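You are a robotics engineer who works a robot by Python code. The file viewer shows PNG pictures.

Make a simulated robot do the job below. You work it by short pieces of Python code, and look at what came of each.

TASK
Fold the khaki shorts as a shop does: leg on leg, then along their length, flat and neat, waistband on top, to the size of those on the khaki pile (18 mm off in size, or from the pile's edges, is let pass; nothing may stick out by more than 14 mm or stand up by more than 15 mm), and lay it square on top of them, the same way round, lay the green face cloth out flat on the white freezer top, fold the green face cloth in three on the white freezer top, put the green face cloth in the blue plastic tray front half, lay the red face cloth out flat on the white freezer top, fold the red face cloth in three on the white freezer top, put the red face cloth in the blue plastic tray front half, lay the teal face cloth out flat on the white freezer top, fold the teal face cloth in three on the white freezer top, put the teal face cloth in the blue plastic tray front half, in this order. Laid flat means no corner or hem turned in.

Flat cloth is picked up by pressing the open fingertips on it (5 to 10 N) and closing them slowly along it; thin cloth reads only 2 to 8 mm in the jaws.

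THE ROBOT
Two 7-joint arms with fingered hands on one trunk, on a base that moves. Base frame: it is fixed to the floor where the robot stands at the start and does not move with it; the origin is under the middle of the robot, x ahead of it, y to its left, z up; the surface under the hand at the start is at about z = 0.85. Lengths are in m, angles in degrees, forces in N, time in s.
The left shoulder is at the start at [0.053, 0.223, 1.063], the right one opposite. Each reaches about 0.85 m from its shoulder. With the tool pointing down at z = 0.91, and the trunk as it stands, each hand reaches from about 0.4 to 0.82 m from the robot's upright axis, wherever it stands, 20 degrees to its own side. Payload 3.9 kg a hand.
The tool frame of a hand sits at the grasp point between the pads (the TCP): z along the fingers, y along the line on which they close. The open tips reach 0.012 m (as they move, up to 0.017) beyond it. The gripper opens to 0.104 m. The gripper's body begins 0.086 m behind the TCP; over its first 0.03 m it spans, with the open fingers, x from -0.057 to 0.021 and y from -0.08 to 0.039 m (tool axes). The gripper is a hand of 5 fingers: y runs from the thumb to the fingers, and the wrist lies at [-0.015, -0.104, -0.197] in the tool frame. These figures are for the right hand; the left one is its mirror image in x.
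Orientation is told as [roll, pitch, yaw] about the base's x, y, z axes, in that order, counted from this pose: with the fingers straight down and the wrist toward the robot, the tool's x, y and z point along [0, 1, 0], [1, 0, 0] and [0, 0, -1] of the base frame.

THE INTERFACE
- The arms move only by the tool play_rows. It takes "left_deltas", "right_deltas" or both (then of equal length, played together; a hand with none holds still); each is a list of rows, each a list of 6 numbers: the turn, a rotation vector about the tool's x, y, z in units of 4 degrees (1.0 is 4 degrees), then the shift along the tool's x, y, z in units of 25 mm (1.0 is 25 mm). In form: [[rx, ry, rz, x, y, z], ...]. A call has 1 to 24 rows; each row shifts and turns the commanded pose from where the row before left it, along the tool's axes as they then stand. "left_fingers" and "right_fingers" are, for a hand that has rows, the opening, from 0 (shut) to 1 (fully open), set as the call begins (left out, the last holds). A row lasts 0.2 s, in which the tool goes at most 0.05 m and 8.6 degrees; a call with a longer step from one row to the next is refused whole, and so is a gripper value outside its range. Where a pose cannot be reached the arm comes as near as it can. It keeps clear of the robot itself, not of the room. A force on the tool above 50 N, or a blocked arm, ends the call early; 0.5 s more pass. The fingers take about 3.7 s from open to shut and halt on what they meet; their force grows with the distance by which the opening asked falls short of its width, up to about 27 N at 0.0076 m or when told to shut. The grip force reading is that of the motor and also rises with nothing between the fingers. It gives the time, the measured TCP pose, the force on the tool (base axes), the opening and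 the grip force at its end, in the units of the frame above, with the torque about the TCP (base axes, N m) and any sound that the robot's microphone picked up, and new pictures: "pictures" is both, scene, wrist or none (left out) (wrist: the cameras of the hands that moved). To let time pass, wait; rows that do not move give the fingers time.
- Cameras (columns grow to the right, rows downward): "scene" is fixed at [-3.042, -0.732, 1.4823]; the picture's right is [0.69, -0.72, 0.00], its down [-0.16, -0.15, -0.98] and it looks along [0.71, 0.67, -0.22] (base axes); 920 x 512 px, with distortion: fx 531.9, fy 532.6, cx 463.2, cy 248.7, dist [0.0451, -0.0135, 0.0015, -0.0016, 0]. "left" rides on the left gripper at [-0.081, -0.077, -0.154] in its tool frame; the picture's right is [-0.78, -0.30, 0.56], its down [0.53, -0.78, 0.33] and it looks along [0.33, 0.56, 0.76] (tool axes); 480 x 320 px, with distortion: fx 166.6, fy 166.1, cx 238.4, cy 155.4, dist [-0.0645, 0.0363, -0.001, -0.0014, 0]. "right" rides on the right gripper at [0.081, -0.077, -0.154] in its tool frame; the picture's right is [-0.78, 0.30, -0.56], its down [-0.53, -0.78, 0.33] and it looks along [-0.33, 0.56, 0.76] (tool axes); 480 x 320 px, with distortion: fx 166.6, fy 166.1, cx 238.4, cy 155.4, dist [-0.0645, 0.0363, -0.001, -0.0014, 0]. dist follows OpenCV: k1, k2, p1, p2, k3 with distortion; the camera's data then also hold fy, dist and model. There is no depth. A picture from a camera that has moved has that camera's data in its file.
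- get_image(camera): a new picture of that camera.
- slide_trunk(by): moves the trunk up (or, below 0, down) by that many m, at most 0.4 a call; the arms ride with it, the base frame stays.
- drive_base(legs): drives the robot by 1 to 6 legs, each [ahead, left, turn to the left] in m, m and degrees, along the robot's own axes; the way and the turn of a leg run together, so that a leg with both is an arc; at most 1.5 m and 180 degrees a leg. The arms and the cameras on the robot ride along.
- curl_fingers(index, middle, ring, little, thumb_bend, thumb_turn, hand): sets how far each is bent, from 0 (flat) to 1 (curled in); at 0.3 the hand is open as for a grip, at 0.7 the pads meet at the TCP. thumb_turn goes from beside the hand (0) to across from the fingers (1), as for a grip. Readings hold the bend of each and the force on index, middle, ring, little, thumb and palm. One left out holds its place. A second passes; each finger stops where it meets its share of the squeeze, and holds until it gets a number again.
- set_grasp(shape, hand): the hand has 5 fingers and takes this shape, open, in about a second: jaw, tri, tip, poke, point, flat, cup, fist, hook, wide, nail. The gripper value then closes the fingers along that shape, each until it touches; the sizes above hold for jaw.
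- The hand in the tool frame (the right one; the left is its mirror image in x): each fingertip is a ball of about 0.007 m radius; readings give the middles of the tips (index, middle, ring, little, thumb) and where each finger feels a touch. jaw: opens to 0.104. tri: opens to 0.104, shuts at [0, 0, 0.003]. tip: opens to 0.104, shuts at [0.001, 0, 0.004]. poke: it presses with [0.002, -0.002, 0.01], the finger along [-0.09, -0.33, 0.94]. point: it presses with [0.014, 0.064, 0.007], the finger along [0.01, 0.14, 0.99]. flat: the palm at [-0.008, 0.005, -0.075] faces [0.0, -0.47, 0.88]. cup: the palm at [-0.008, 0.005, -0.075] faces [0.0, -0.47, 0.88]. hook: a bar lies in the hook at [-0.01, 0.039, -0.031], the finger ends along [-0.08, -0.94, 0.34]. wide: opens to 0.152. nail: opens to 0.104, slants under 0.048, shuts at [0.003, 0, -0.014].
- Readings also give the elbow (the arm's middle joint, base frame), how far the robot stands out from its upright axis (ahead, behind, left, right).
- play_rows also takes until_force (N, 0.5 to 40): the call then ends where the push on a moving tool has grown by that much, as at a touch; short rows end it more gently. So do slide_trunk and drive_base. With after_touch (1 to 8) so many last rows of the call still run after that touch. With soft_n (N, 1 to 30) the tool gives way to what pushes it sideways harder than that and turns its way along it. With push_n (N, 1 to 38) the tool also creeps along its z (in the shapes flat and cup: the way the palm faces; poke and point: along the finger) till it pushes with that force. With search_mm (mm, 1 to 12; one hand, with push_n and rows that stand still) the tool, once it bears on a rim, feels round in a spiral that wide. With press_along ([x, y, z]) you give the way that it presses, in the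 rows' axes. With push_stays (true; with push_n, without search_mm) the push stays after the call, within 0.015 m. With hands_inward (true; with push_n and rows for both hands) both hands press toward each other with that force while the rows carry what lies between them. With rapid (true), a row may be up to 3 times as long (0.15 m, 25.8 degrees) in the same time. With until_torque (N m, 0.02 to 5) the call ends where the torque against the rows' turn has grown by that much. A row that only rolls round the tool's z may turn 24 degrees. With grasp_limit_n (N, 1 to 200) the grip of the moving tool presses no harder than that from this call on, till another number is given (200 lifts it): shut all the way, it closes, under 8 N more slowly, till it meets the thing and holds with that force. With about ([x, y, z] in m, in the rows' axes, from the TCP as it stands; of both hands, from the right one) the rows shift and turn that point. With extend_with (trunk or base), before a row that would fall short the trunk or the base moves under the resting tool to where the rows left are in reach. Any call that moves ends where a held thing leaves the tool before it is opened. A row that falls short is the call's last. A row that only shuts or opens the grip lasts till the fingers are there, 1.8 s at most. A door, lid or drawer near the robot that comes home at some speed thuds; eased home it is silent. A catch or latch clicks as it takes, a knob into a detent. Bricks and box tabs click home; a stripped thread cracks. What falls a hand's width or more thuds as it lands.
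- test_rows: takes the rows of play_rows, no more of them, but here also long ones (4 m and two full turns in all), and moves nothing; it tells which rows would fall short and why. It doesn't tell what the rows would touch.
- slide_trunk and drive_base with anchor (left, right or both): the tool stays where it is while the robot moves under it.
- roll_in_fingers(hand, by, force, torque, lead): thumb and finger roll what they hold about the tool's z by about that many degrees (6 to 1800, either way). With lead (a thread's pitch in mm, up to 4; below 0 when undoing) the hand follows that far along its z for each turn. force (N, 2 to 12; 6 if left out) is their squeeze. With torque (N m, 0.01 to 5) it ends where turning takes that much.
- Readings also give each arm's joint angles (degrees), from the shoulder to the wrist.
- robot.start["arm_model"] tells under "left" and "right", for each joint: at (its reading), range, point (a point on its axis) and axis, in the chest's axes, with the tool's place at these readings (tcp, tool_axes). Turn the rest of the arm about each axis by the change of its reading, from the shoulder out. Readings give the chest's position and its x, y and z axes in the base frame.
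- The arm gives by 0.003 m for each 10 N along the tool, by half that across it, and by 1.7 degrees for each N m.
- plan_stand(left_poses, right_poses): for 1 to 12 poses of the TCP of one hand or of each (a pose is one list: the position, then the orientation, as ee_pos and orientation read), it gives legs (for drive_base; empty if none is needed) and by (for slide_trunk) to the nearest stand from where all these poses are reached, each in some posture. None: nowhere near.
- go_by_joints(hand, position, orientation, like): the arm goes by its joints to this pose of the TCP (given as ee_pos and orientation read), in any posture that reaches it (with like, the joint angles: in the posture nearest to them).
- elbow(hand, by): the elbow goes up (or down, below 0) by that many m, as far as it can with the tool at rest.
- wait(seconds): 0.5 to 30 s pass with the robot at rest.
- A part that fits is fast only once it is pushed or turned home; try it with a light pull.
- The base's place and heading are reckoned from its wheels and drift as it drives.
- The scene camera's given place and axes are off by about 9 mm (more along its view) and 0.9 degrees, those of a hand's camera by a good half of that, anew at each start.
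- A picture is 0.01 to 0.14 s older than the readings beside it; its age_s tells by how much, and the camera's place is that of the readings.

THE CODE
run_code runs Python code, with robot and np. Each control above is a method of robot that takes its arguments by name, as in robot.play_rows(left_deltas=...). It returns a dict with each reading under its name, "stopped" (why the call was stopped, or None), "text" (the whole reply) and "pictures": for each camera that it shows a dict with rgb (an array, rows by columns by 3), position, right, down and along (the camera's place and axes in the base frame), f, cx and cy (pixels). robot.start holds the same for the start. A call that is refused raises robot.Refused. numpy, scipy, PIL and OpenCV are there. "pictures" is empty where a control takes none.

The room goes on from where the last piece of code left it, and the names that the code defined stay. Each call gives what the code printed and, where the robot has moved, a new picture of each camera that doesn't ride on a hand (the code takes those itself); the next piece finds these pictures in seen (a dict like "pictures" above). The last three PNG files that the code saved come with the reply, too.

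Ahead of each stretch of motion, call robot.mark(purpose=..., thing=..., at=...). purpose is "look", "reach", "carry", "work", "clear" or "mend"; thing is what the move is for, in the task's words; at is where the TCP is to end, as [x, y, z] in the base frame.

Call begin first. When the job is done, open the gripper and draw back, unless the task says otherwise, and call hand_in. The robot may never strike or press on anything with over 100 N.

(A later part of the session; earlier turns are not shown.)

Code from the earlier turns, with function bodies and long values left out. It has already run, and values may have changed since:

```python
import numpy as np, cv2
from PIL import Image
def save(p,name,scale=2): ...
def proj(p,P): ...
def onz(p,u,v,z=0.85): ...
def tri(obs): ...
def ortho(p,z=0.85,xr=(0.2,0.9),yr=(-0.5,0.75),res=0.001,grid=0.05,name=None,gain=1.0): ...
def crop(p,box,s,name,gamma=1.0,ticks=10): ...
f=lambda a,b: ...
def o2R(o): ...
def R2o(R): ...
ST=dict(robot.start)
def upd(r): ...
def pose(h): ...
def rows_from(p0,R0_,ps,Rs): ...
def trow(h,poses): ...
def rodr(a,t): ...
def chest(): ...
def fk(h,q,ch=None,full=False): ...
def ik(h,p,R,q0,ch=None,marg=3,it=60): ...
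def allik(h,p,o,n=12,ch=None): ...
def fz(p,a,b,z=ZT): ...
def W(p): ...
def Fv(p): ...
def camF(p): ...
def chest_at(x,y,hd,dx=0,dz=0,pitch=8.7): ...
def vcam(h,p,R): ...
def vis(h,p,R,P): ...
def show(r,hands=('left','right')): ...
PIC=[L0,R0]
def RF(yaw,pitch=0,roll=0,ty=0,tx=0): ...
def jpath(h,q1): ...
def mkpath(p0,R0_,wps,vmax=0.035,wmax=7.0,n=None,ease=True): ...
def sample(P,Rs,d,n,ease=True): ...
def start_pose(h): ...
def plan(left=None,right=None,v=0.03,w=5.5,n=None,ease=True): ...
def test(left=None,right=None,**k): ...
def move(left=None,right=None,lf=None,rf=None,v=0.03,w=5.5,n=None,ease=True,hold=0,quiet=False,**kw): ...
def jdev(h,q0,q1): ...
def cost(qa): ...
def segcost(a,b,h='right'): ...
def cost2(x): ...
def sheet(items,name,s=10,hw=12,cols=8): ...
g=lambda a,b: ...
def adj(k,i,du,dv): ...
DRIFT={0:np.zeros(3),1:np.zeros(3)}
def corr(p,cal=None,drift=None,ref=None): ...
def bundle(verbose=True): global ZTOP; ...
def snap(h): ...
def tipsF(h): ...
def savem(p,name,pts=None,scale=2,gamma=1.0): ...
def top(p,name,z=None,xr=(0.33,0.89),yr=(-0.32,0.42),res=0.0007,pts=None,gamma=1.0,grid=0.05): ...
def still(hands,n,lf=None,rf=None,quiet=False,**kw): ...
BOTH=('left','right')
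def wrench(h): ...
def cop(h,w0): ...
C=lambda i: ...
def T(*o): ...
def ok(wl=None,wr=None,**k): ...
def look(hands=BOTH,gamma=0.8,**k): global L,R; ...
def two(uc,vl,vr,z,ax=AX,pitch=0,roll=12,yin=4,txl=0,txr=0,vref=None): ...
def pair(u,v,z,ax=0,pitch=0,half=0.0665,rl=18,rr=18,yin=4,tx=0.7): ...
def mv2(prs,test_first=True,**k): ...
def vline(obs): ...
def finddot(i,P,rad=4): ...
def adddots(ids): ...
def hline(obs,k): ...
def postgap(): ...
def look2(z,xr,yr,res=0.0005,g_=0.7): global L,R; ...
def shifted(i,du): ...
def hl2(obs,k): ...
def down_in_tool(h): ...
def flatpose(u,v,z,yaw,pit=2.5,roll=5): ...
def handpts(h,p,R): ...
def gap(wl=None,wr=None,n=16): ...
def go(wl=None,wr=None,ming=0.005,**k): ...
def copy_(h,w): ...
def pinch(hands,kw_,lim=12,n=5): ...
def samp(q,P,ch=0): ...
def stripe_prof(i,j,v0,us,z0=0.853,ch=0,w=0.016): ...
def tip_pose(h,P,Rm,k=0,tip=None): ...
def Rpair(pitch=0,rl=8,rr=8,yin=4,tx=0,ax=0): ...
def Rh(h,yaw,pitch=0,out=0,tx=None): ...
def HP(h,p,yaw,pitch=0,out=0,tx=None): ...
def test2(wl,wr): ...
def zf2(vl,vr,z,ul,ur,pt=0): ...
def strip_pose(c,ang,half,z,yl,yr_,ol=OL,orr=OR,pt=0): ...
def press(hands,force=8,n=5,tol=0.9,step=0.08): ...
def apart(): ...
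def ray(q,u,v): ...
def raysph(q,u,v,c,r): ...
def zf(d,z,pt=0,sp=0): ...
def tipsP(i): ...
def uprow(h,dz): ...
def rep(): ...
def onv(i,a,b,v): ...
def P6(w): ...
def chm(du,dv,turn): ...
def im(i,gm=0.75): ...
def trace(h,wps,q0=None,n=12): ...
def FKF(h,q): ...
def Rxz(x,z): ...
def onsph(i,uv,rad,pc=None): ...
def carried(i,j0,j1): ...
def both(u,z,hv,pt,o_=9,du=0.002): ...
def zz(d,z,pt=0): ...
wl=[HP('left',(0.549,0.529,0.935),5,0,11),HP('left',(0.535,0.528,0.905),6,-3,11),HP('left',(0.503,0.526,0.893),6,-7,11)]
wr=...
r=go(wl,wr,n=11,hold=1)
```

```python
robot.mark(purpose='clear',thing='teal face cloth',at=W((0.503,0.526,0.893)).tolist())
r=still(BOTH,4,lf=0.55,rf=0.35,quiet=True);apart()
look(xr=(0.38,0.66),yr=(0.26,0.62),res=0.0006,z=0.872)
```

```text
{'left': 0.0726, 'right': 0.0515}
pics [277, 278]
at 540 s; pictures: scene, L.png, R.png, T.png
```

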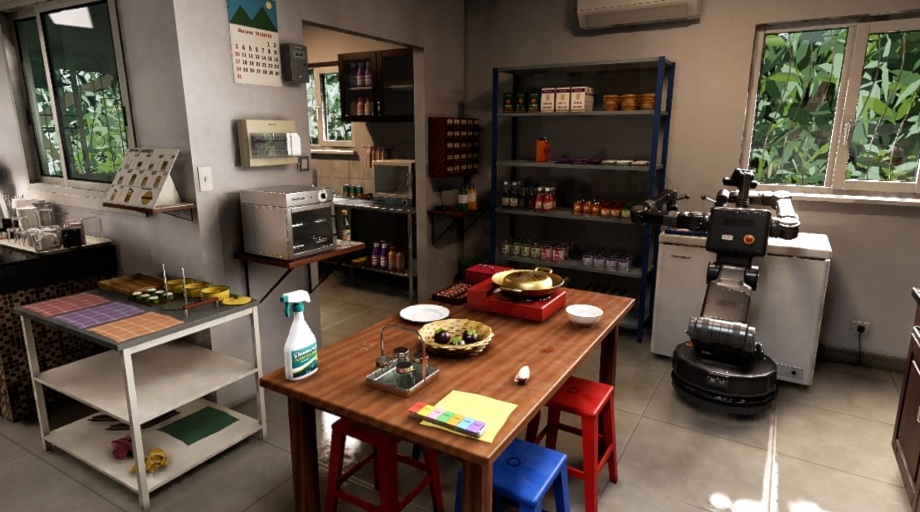

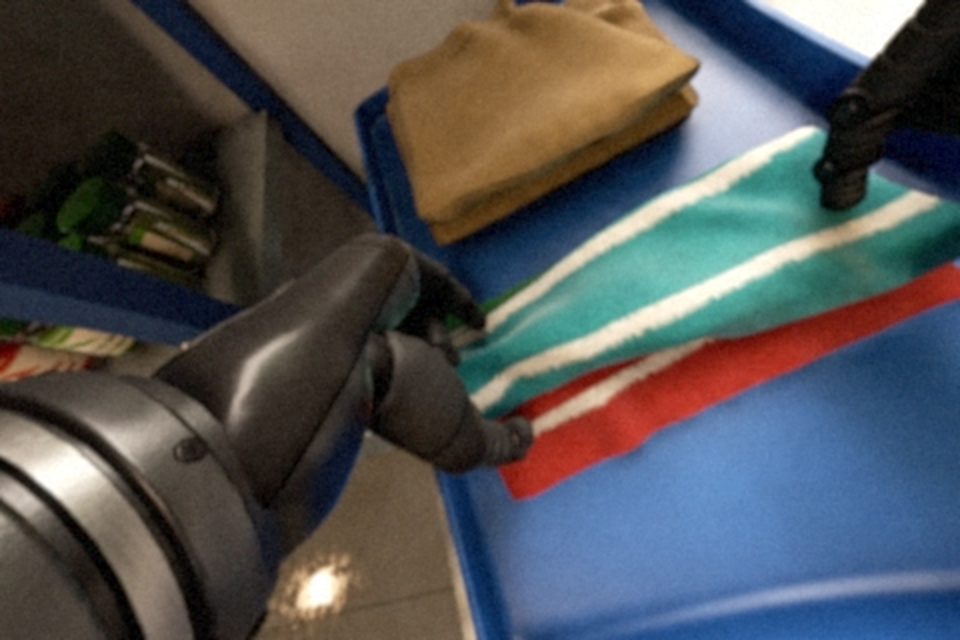

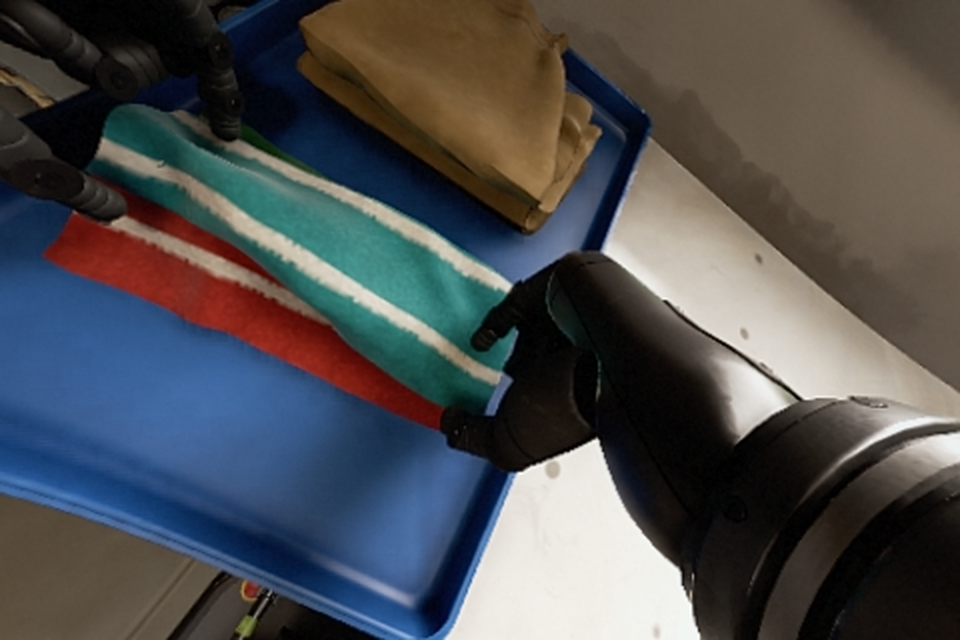

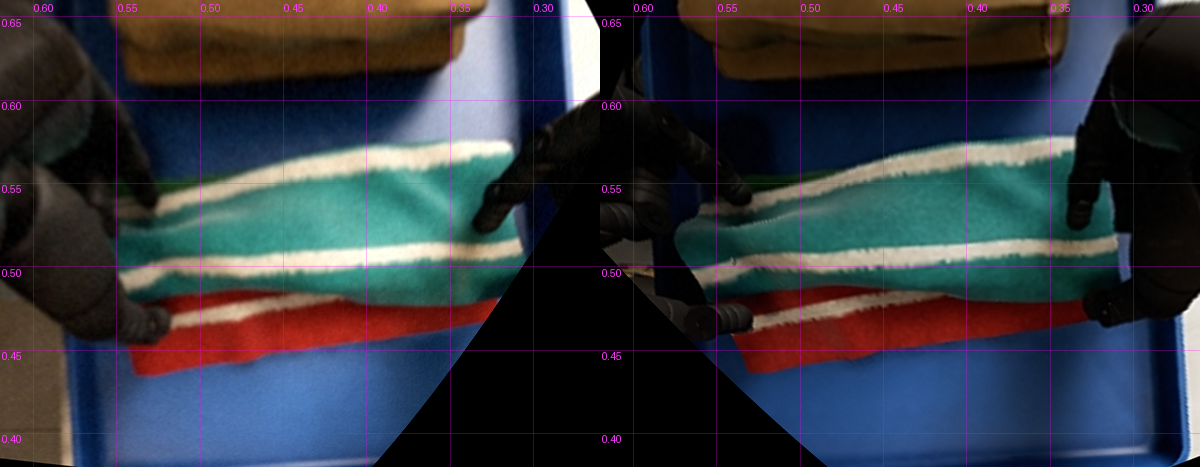

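```python
crop(PIC[278],(20,35,190,175),6,'a.png',0.6,ticks=10)
crop(PIC[277],(215,130,375,240),6,'b.png',0.6,ticks=10)
T((277,*g(518,374)),(278,*g(168,170)))
T((277,*g(710,339)),(278,*g(331,323)))
T((277,*g(516,499)),(278,*g(45,256)))
print(np.round(tipsF('left')[[0,4]],4),np.round(tipsF('right')[[0,4]],4))
```

```text
[0.4931 0.5097 0.9036] [(-0.7, -1.8), (-1.5, 1.5)]
[0.4834 0.414  0.869 ] [(-0.7, -1.3), (-0.8, 1.0)]
[0.435  0.5423 0.8567] [(-0.2, -0.9), (-1.3, 0.6)]
[[0.5387 0.5288 0.884 ]
 [0.4673 0.5216 0.8945]] [[0.5242 0.3362 0.8819]
 [0.4744 0.3284 0.8924]]
at 540 s; pictures: a.png, b.png
```

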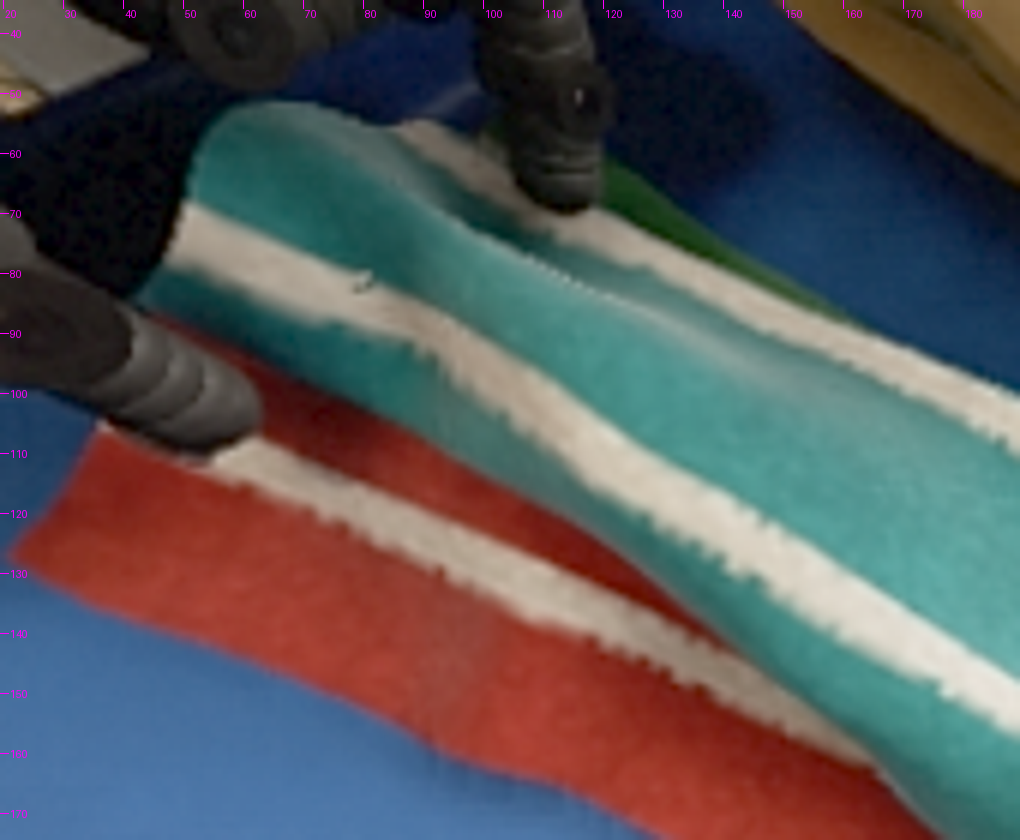

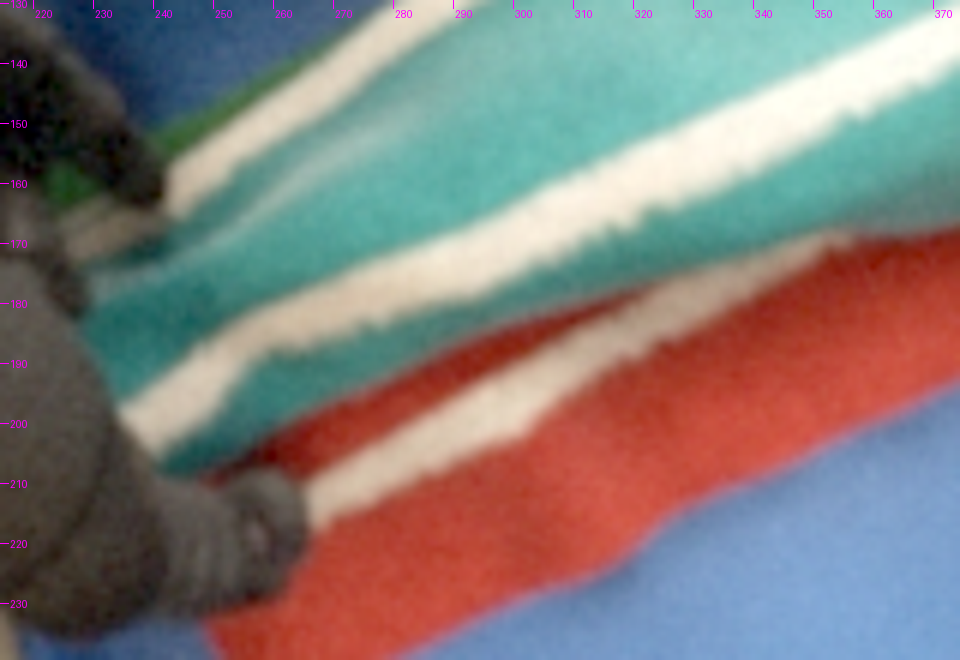

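```python
robot.mark(purpose='mend',thing='teal face cloth',at=W((0.489,0.521,0.885)).tolist())
wl=[HP('left',(0.503,0.525,0.915),6,-5,11),HP('left',(0.490,0.522,0.924),5,-2,10),HP('left',(0.489,0.521,0.905),5,-1,10),HP('left',(0.489,0.521,0.884),5,0,10)]
print(gap(wl,None))
r=go(wl[:1],None,n=2,quiet=True)
r=go(wl[1:],None,n=7,hold=1,lf=0.27,quiet=True)
print(ST['left_wrist_force'],np.round(tipsF('left')[[0,4]],4))
L=snap('left');R=snap('right');print(L['id'],R['id'])
crop(R,(20,35,190,175),6,'a.png',0.6,ticks=10);crop(L,(205,130,365,240),6,'b.png',0.6,ticks=10)
```

```text
0.022
[0.2, -0.3, 0.8] [[0.5119 0.5214 0.8808]
 [0.4675 0.5179 0.8816]]
279 280
at 543 s; pictures: scene, a.png, b.png
```

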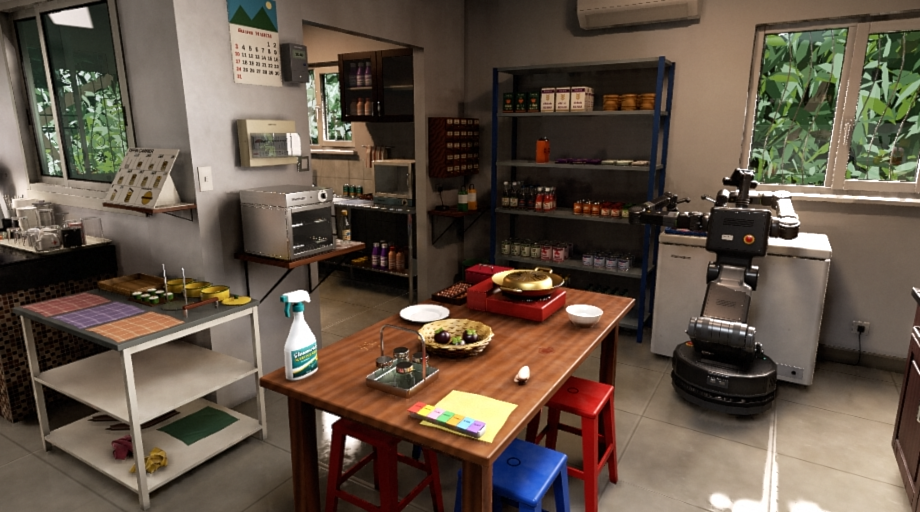

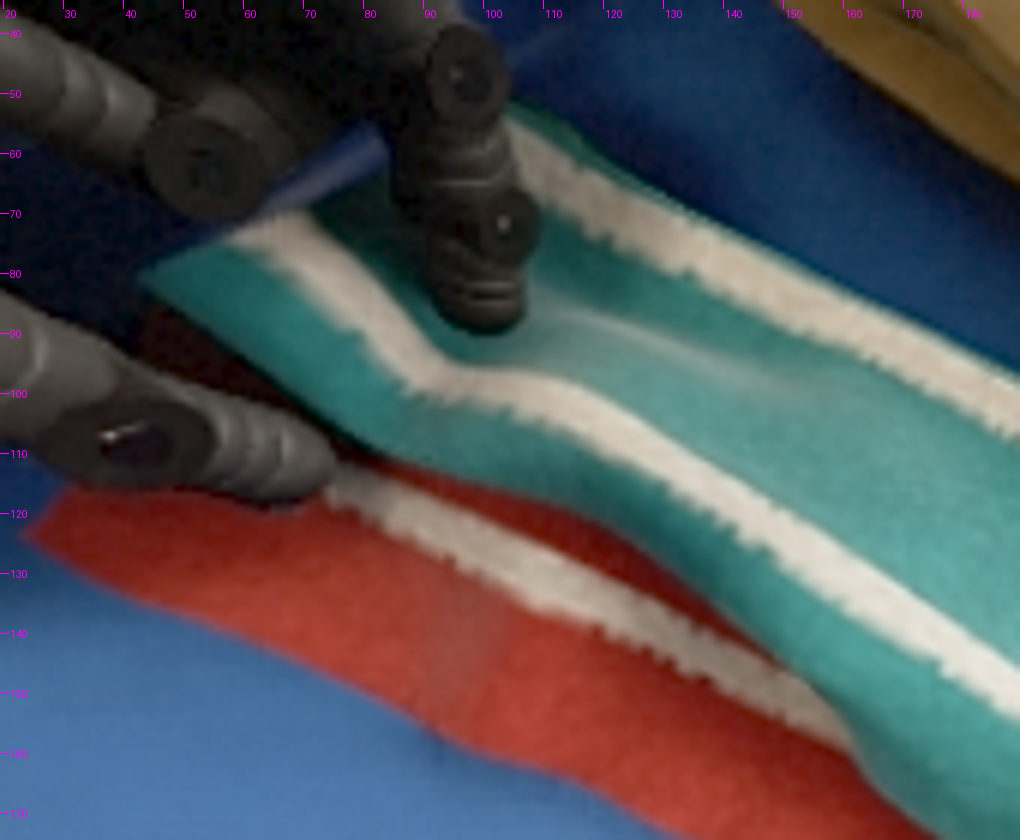

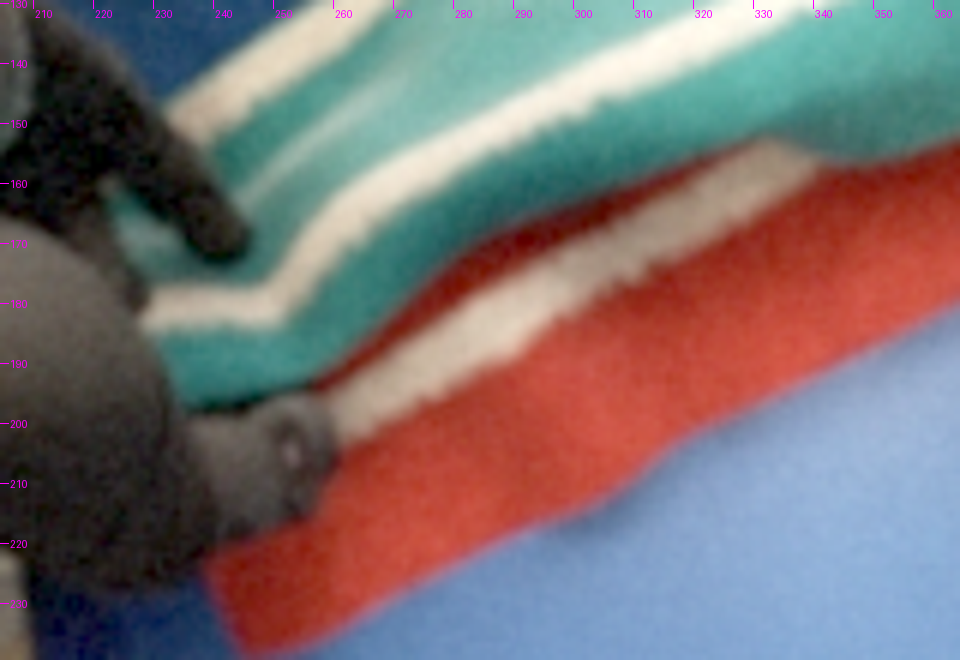

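```python
Image.fromarray(np.hstack([top(PIC[i],None,xr=(0.41,0.61),yr=(0.28,0.59),res=0.0005,z=0.877,gamma=0.7,grid=0.02) for i in (279,280)])).save('T.png')
T((279,251,181),(280,92.5,97.5))
T((279,232,147),(280,112,66))
savem(R,'R.png',None,2,0.7)
```

```text
[0.4946 0.516  0.8746] [(-1.1, -1.1), (-0.2, 1.7)]
[0.5337 0.5203 0.8928] [(0.7, 0.6), (-0.1, -1.1)]
at 543 s; pictures: T.png, R.png
```

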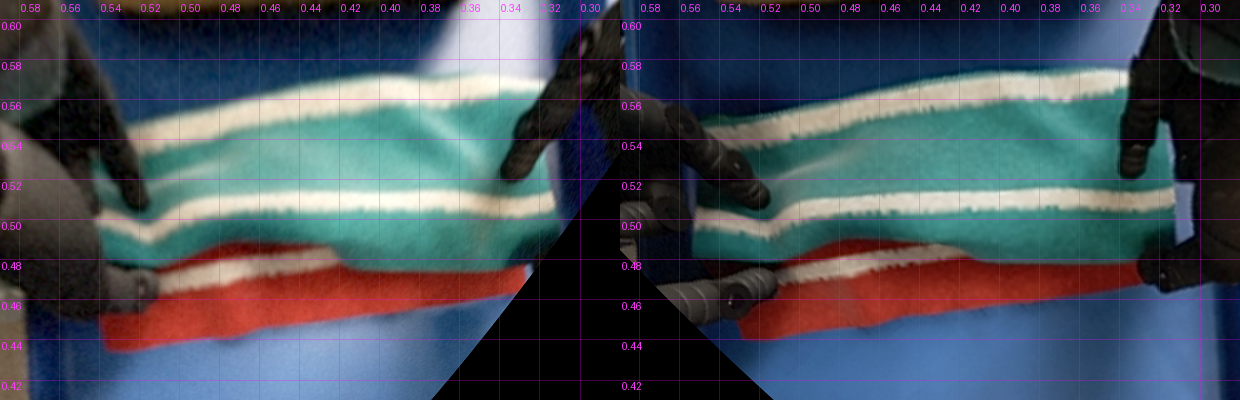

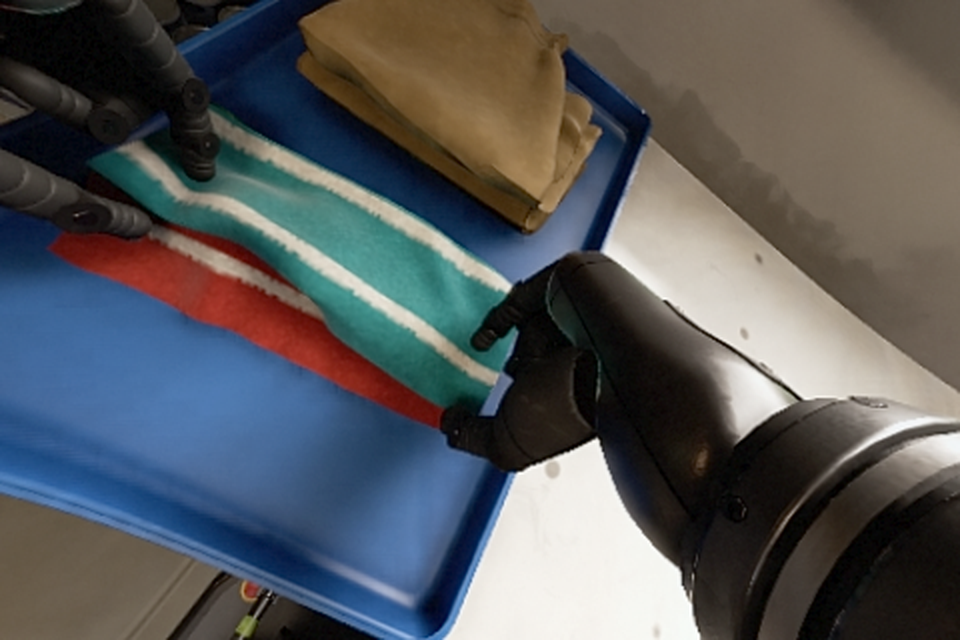

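```python
r=go([HP('left',(0.490,0.519,0.8825),5,5,10)],None,n=2,quiet=True)
r=still(('left',),5,lf=0,grasp_limit_n=10,quiet=True);apart()
print(ST['left_wrist_force'],np.round(tipsF('left')[[0,4]],4))
L=snap('left');R=snap('right');print(L['id'],R['id'])
crop(R,(20,35,190,175),6,'a.png',0.6,ticks=10);crop(L,(205,130,365,240),6,'b.png',0.6,ticks=10)
```

```text
{'left': 0.0123, 'right': 0.0515}
[0.3, -0.3, 0.5] [[0.4947 0.517  0.8784]
 [0.4824 0.5176 0.878 ]]
281 282
at 547 s; pictures: scene, a.png, b.png
```

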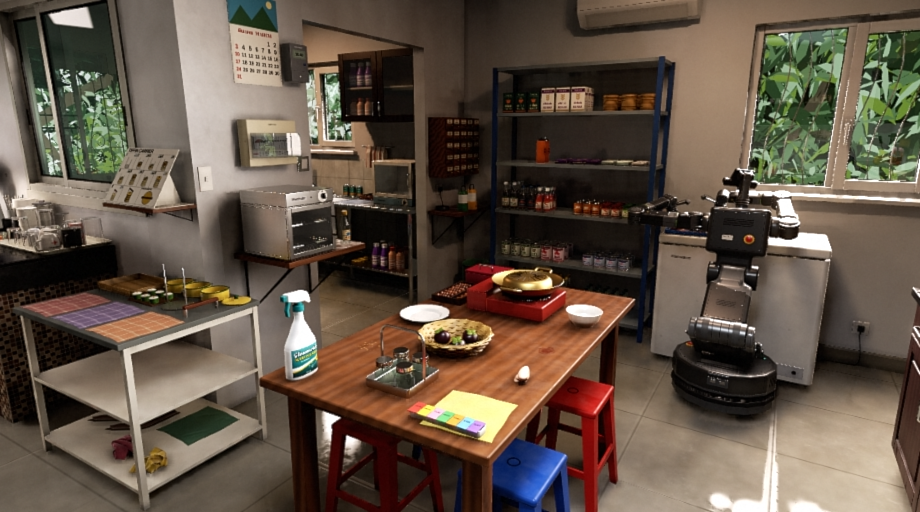

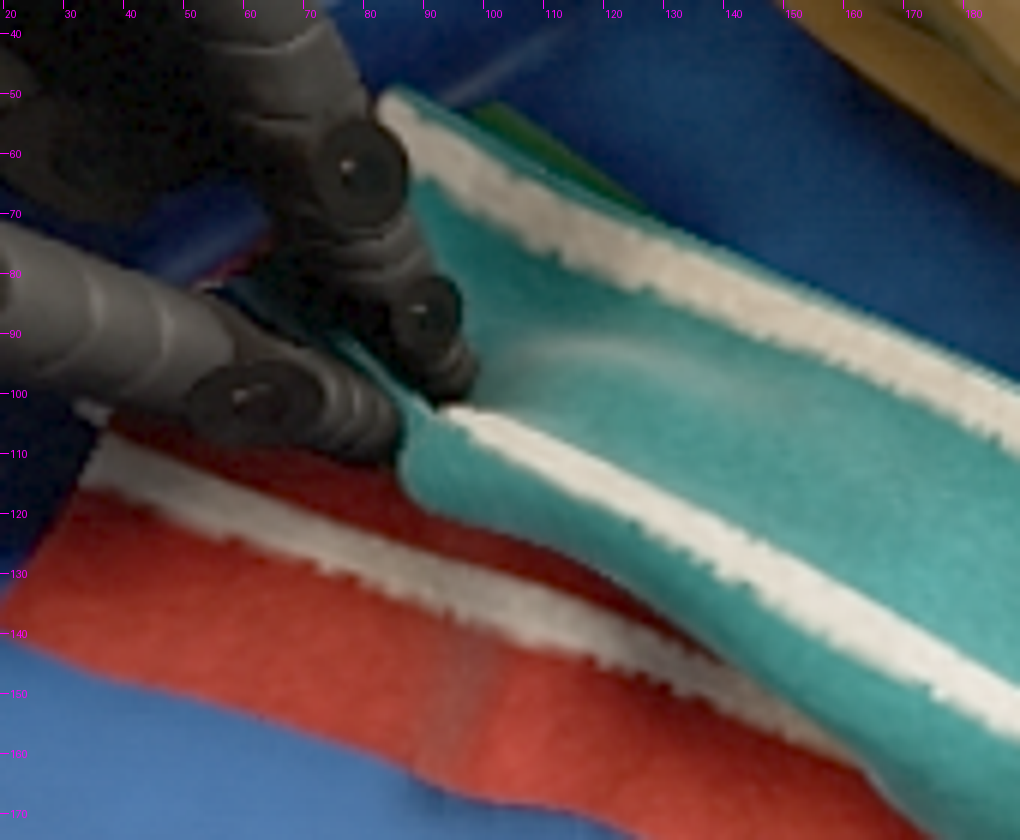

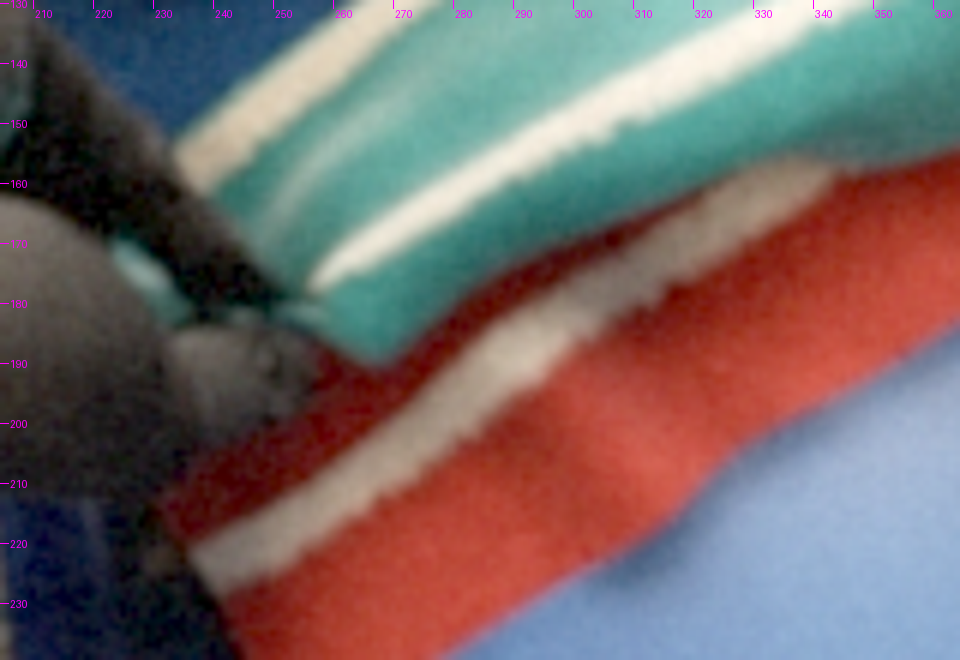

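```python
import inspect
for h in ('left','right'):
    print(h, pose(h) if True else None)
print(tipsF('left'))
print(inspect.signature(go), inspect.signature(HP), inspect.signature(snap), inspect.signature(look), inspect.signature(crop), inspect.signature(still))
print(snap('left')); print(snap('right'))
```

```text
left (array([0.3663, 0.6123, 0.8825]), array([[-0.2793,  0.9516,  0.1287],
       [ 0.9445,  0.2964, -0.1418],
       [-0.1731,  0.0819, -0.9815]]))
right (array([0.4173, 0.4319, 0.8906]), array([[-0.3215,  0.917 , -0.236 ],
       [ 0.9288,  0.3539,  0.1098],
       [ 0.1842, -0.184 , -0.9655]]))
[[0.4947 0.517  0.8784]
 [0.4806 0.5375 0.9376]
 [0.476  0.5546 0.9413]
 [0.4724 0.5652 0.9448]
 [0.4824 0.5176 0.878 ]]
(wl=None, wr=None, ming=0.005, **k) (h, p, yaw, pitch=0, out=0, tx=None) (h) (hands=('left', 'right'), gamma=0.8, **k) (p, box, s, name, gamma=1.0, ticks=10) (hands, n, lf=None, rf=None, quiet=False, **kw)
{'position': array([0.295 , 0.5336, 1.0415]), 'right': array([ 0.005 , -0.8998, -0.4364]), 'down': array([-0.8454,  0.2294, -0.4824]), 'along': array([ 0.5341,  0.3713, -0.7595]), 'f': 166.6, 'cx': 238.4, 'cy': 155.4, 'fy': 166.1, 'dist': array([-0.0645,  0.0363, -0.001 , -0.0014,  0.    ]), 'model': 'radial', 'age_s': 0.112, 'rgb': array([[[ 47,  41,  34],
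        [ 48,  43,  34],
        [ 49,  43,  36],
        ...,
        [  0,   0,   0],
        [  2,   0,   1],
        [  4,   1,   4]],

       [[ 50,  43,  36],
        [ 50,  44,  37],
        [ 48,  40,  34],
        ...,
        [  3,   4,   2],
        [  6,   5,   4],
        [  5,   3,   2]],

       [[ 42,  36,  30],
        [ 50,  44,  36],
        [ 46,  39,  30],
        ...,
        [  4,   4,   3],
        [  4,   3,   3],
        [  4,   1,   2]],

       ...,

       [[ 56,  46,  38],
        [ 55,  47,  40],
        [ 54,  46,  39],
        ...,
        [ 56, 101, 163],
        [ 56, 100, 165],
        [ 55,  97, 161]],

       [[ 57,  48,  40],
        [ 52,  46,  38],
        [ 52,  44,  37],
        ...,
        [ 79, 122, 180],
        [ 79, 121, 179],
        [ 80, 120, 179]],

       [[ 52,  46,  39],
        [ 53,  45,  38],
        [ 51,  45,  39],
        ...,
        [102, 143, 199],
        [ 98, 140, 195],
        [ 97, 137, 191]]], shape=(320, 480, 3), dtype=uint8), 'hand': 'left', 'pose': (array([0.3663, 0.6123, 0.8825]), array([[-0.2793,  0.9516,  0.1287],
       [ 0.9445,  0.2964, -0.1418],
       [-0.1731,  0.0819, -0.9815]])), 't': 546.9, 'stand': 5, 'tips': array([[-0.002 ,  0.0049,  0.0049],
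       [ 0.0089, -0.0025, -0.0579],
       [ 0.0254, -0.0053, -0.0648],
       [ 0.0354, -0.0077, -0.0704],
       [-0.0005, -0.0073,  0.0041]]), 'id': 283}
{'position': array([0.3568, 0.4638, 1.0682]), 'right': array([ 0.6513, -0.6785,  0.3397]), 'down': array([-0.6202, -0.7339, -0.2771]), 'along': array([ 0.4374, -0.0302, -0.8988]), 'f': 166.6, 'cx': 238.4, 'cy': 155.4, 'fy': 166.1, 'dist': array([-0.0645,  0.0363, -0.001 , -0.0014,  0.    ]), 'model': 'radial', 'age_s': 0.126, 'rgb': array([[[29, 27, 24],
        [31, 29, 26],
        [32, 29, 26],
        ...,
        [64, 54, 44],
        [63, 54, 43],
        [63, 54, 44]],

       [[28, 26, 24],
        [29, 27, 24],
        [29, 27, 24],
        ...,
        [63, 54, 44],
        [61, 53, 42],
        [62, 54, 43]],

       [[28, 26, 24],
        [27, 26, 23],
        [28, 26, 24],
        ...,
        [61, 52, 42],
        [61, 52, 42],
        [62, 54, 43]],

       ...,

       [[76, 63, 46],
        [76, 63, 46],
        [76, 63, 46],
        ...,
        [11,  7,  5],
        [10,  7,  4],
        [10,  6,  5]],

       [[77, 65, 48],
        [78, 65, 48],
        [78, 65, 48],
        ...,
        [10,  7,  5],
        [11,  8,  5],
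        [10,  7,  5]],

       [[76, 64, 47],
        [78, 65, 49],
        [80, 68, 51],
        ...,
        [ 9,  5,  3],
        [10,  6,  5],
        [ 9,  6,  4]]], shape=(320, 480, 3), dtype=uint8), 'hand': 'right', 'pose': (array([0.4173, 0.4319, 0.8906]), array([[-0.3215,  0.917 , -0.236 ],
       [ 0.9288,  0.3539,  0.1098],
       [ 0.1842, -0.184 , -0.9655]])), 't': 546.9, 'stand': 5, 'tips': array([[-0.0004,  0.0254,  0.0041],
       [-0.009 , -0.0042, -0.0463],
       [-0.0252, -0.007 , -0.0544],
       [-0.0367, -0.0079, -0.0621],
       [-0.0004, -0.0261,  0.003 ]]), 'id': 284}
at 547 s; pictures: none, as the robot has not moved
```

```python
look(xr=(0.38,0.66),yr=(0.26,0.62),res=0.0006,z=0.872)
```

```text
pics [285, 286]
at 547 s; pictures: L.png, R.png, T.png
```

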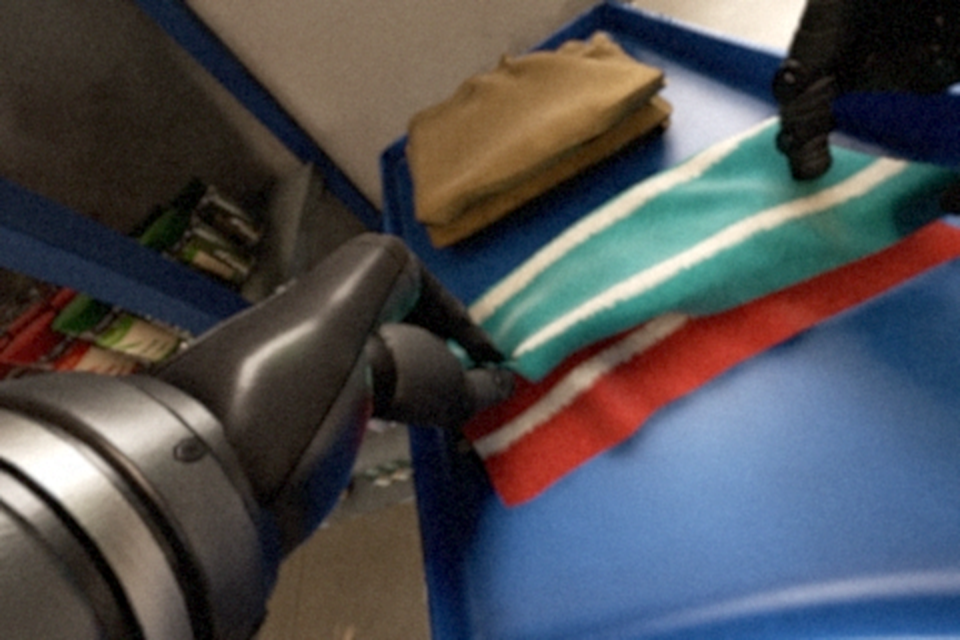

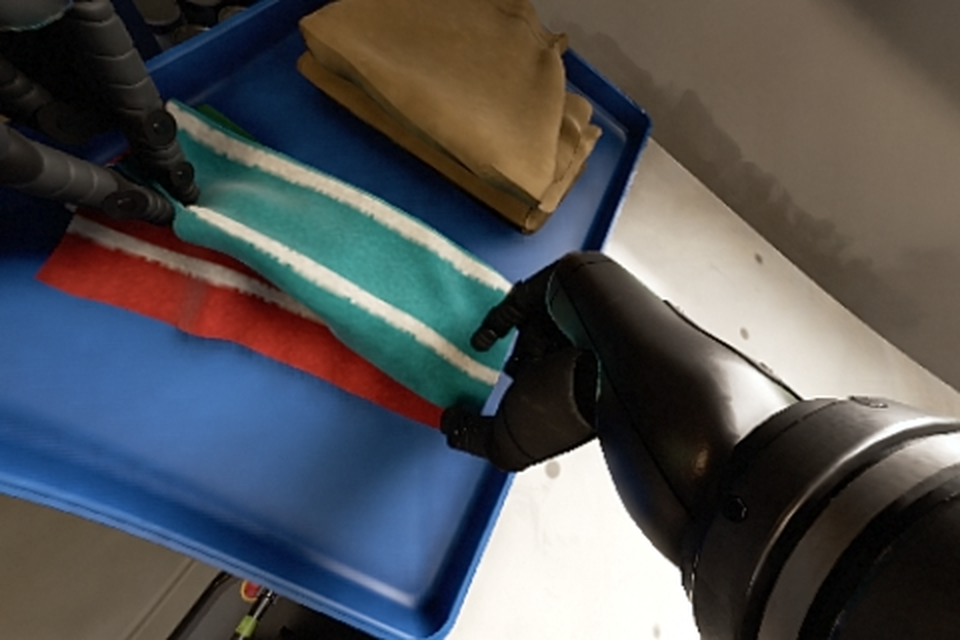

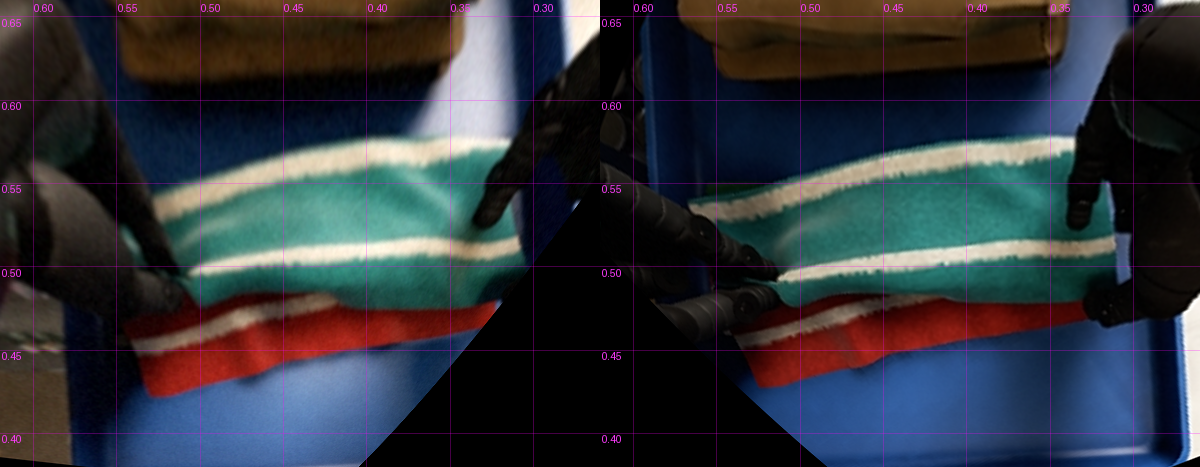

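```python
robot.mark(purpose='mend',thing='teal face cloth',at=W((0.482,0.519,0.908)).tolist())
r=go([HP('left',(0.484,0.519,0.906),5,-8,10)],None,n=7,hold=1)
look(xr=(0.38,0.66),yr=(0.26,0.62),res=0.0006,z=0.872)
```

```text
t 548.9 stopped None
left F [0.4844 0.5186 0.9059] oF [-10.1   7.9   4.9] force [0.4, 0.0, -0.1] open 0.0 grip 10.1 ff [0.0, 0.0, 0.0, 0.1, 0.0, 0.1] q [109.0, 86.5, -69.4, 116.1, 91.0, -83.1, 39.3] elb [0.002, 0.705, 0.996]
   left joints allow a turn about the tool's z of : [120.0, -140.0]
pics [287, 288]
at 549 s; pictures: scene, L.png, R.png, T.png
```

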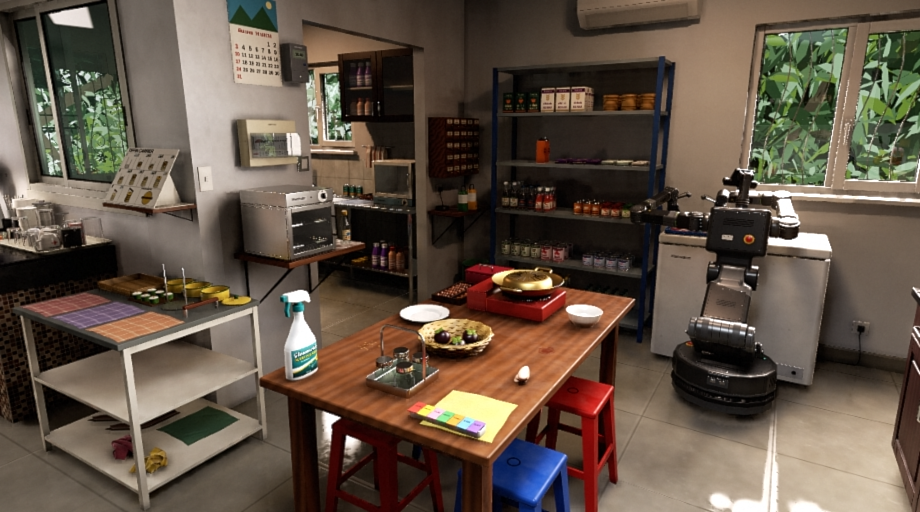

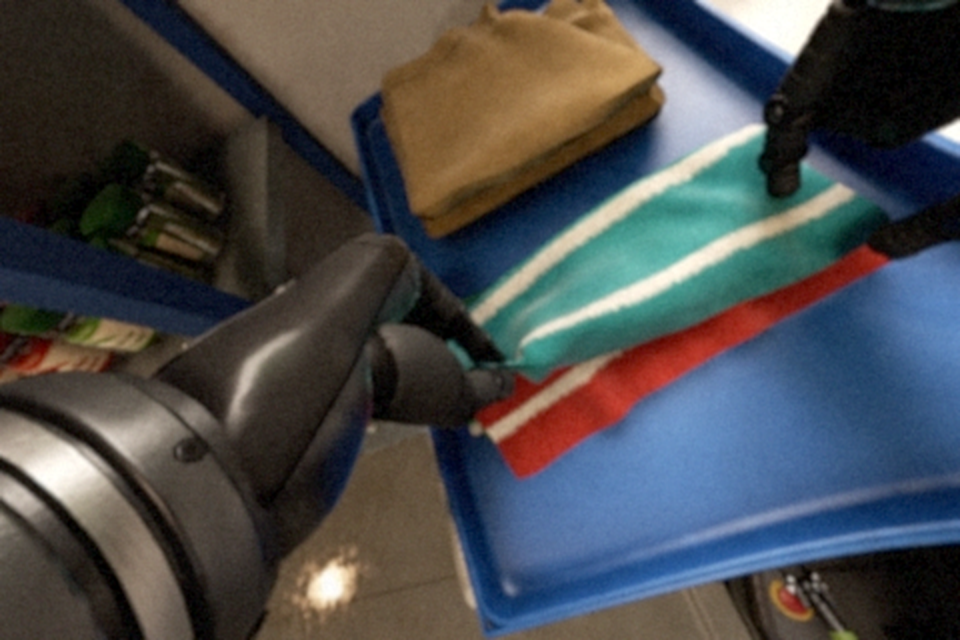

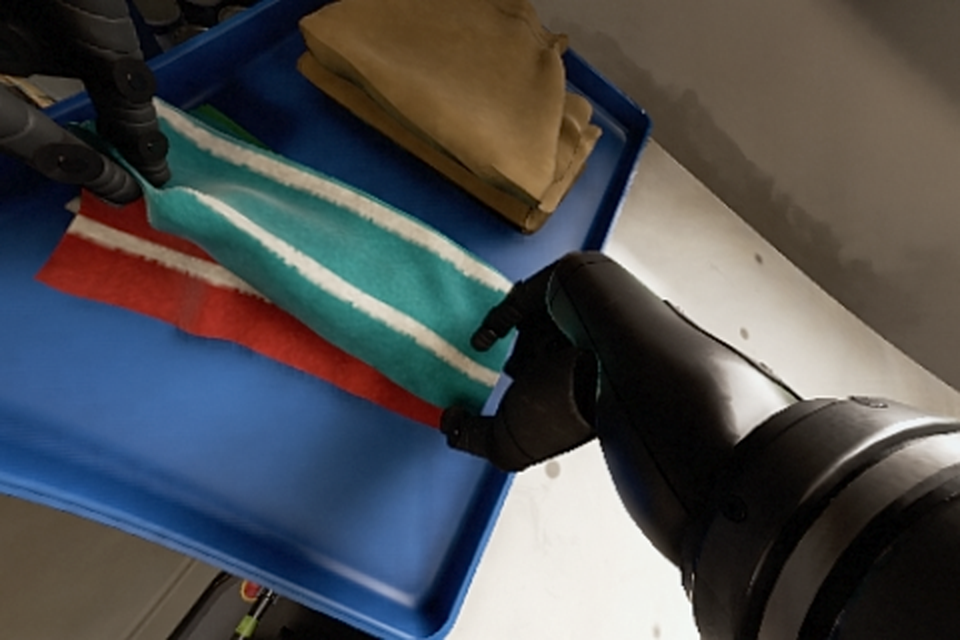

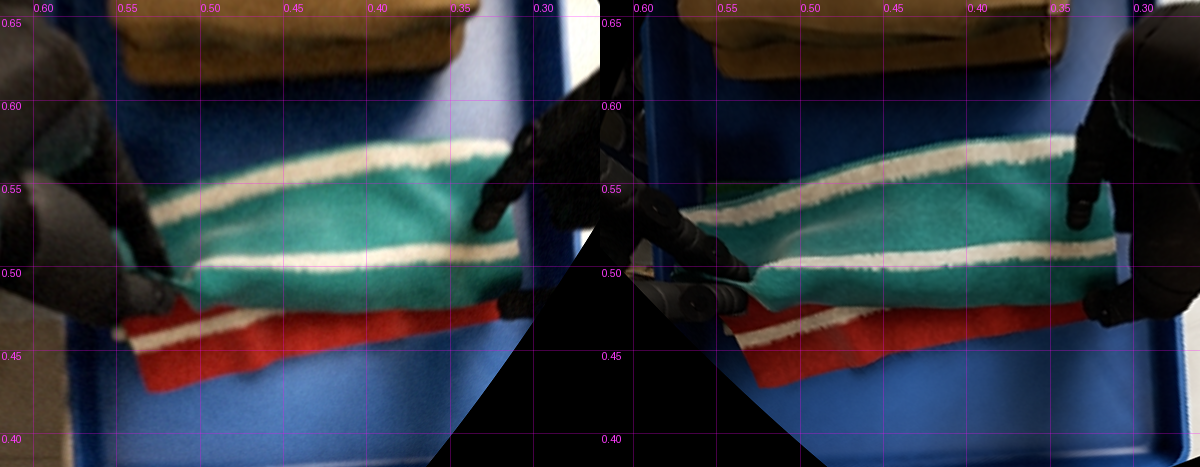

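```python
crop(R,(10,30,170,170),6,'c1.png',0.65)
crop(L,(200,120,350,240),7,'c2.png',0.65)
print(camF(R) if callable(camF) else None)
```

```text
{'position': array([0.4481, 0.3764, 1.0683]), 'right': array([ 0.4903, -0.8025,  0.3398]), 'down': array([-0.7633, -0.5837, -0.2772]), 'along': array([ 0.4209, -0.1235, -0.8987]), 'f': 166.6, 'cx': 238.4, 'cy': 155.4, 'fy': 166.1, 'dist': array([-0.0645,  0.0363, -0.001 , -0.0014,  0.    ]), 'model': 'radial', 'age_s': 0.134, 'rgb': array([[[ 2,  1,  1],
        [ 0,  0,  1],
        [ 0,  0,  0],
        ...,
        [58, 49, 39],
        [60, 51, 42],
        [59, 50, 41]],

       [[ 1,  1,  1],
        [ 1,  0,  1],
        [ 0,  0,  0],
        ...,
        [60, 51, 41],
        [60, 51, 42],
        [59, 50, 41]],

       [[ 2,  2,  1],
        [ 0,  0,  1],
        [ 1,  1,  1],
        ...,
        [61, 51, 41],
        [60, 50, 40],
        [59, 50, 40]],

       ...,

       [[75, 62, 46],
        [75, 63, 47],
        [75, 62, 46],
        ...,
        [ 6,  6,  5],
        [ 5,  4,  3],
        [ 6,  4,  4]],

       [[74, 61, 46],
        [74, 62, 46],
        [75, 62, 46],
        ...,
        [ 6,  5,  5],
        [ 5,  4,  4],
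        [ 5,  3,  3]],

       [[73, 61, 45],
        [73, 61, 45],
        [73, 60, 44],
        ...,
        [ 5,  5,  4],
        [ 5,  5,  3],
        [ 5,  4,  2]]], shape=(320, 480, 3), dtype=uint8), 'hand': 'right', 'pose': (array([0.4173, 0.4319, 0.8906]), array([[-0.3215,  0.917 , -0.236 ],
       [ 0.9288,  0.3539,  0.1098],
       [ 0.1842, -0.184 , -0.9655]])), 't': 548.9, 'stand': 5, 'tips': array([[-0.0004,  0.0254,  0.0041],
       [-0.009 , -0.0042, -0.0463],
       [-0.0252, -0.007 , -0.0544],
       [-0.0367, -0.0079, -0.0621],
       [-0.0004, -0.0261,  0.003 ]]), 'id': 288}
at 549 s; pictures: c1.png, c2.png
```

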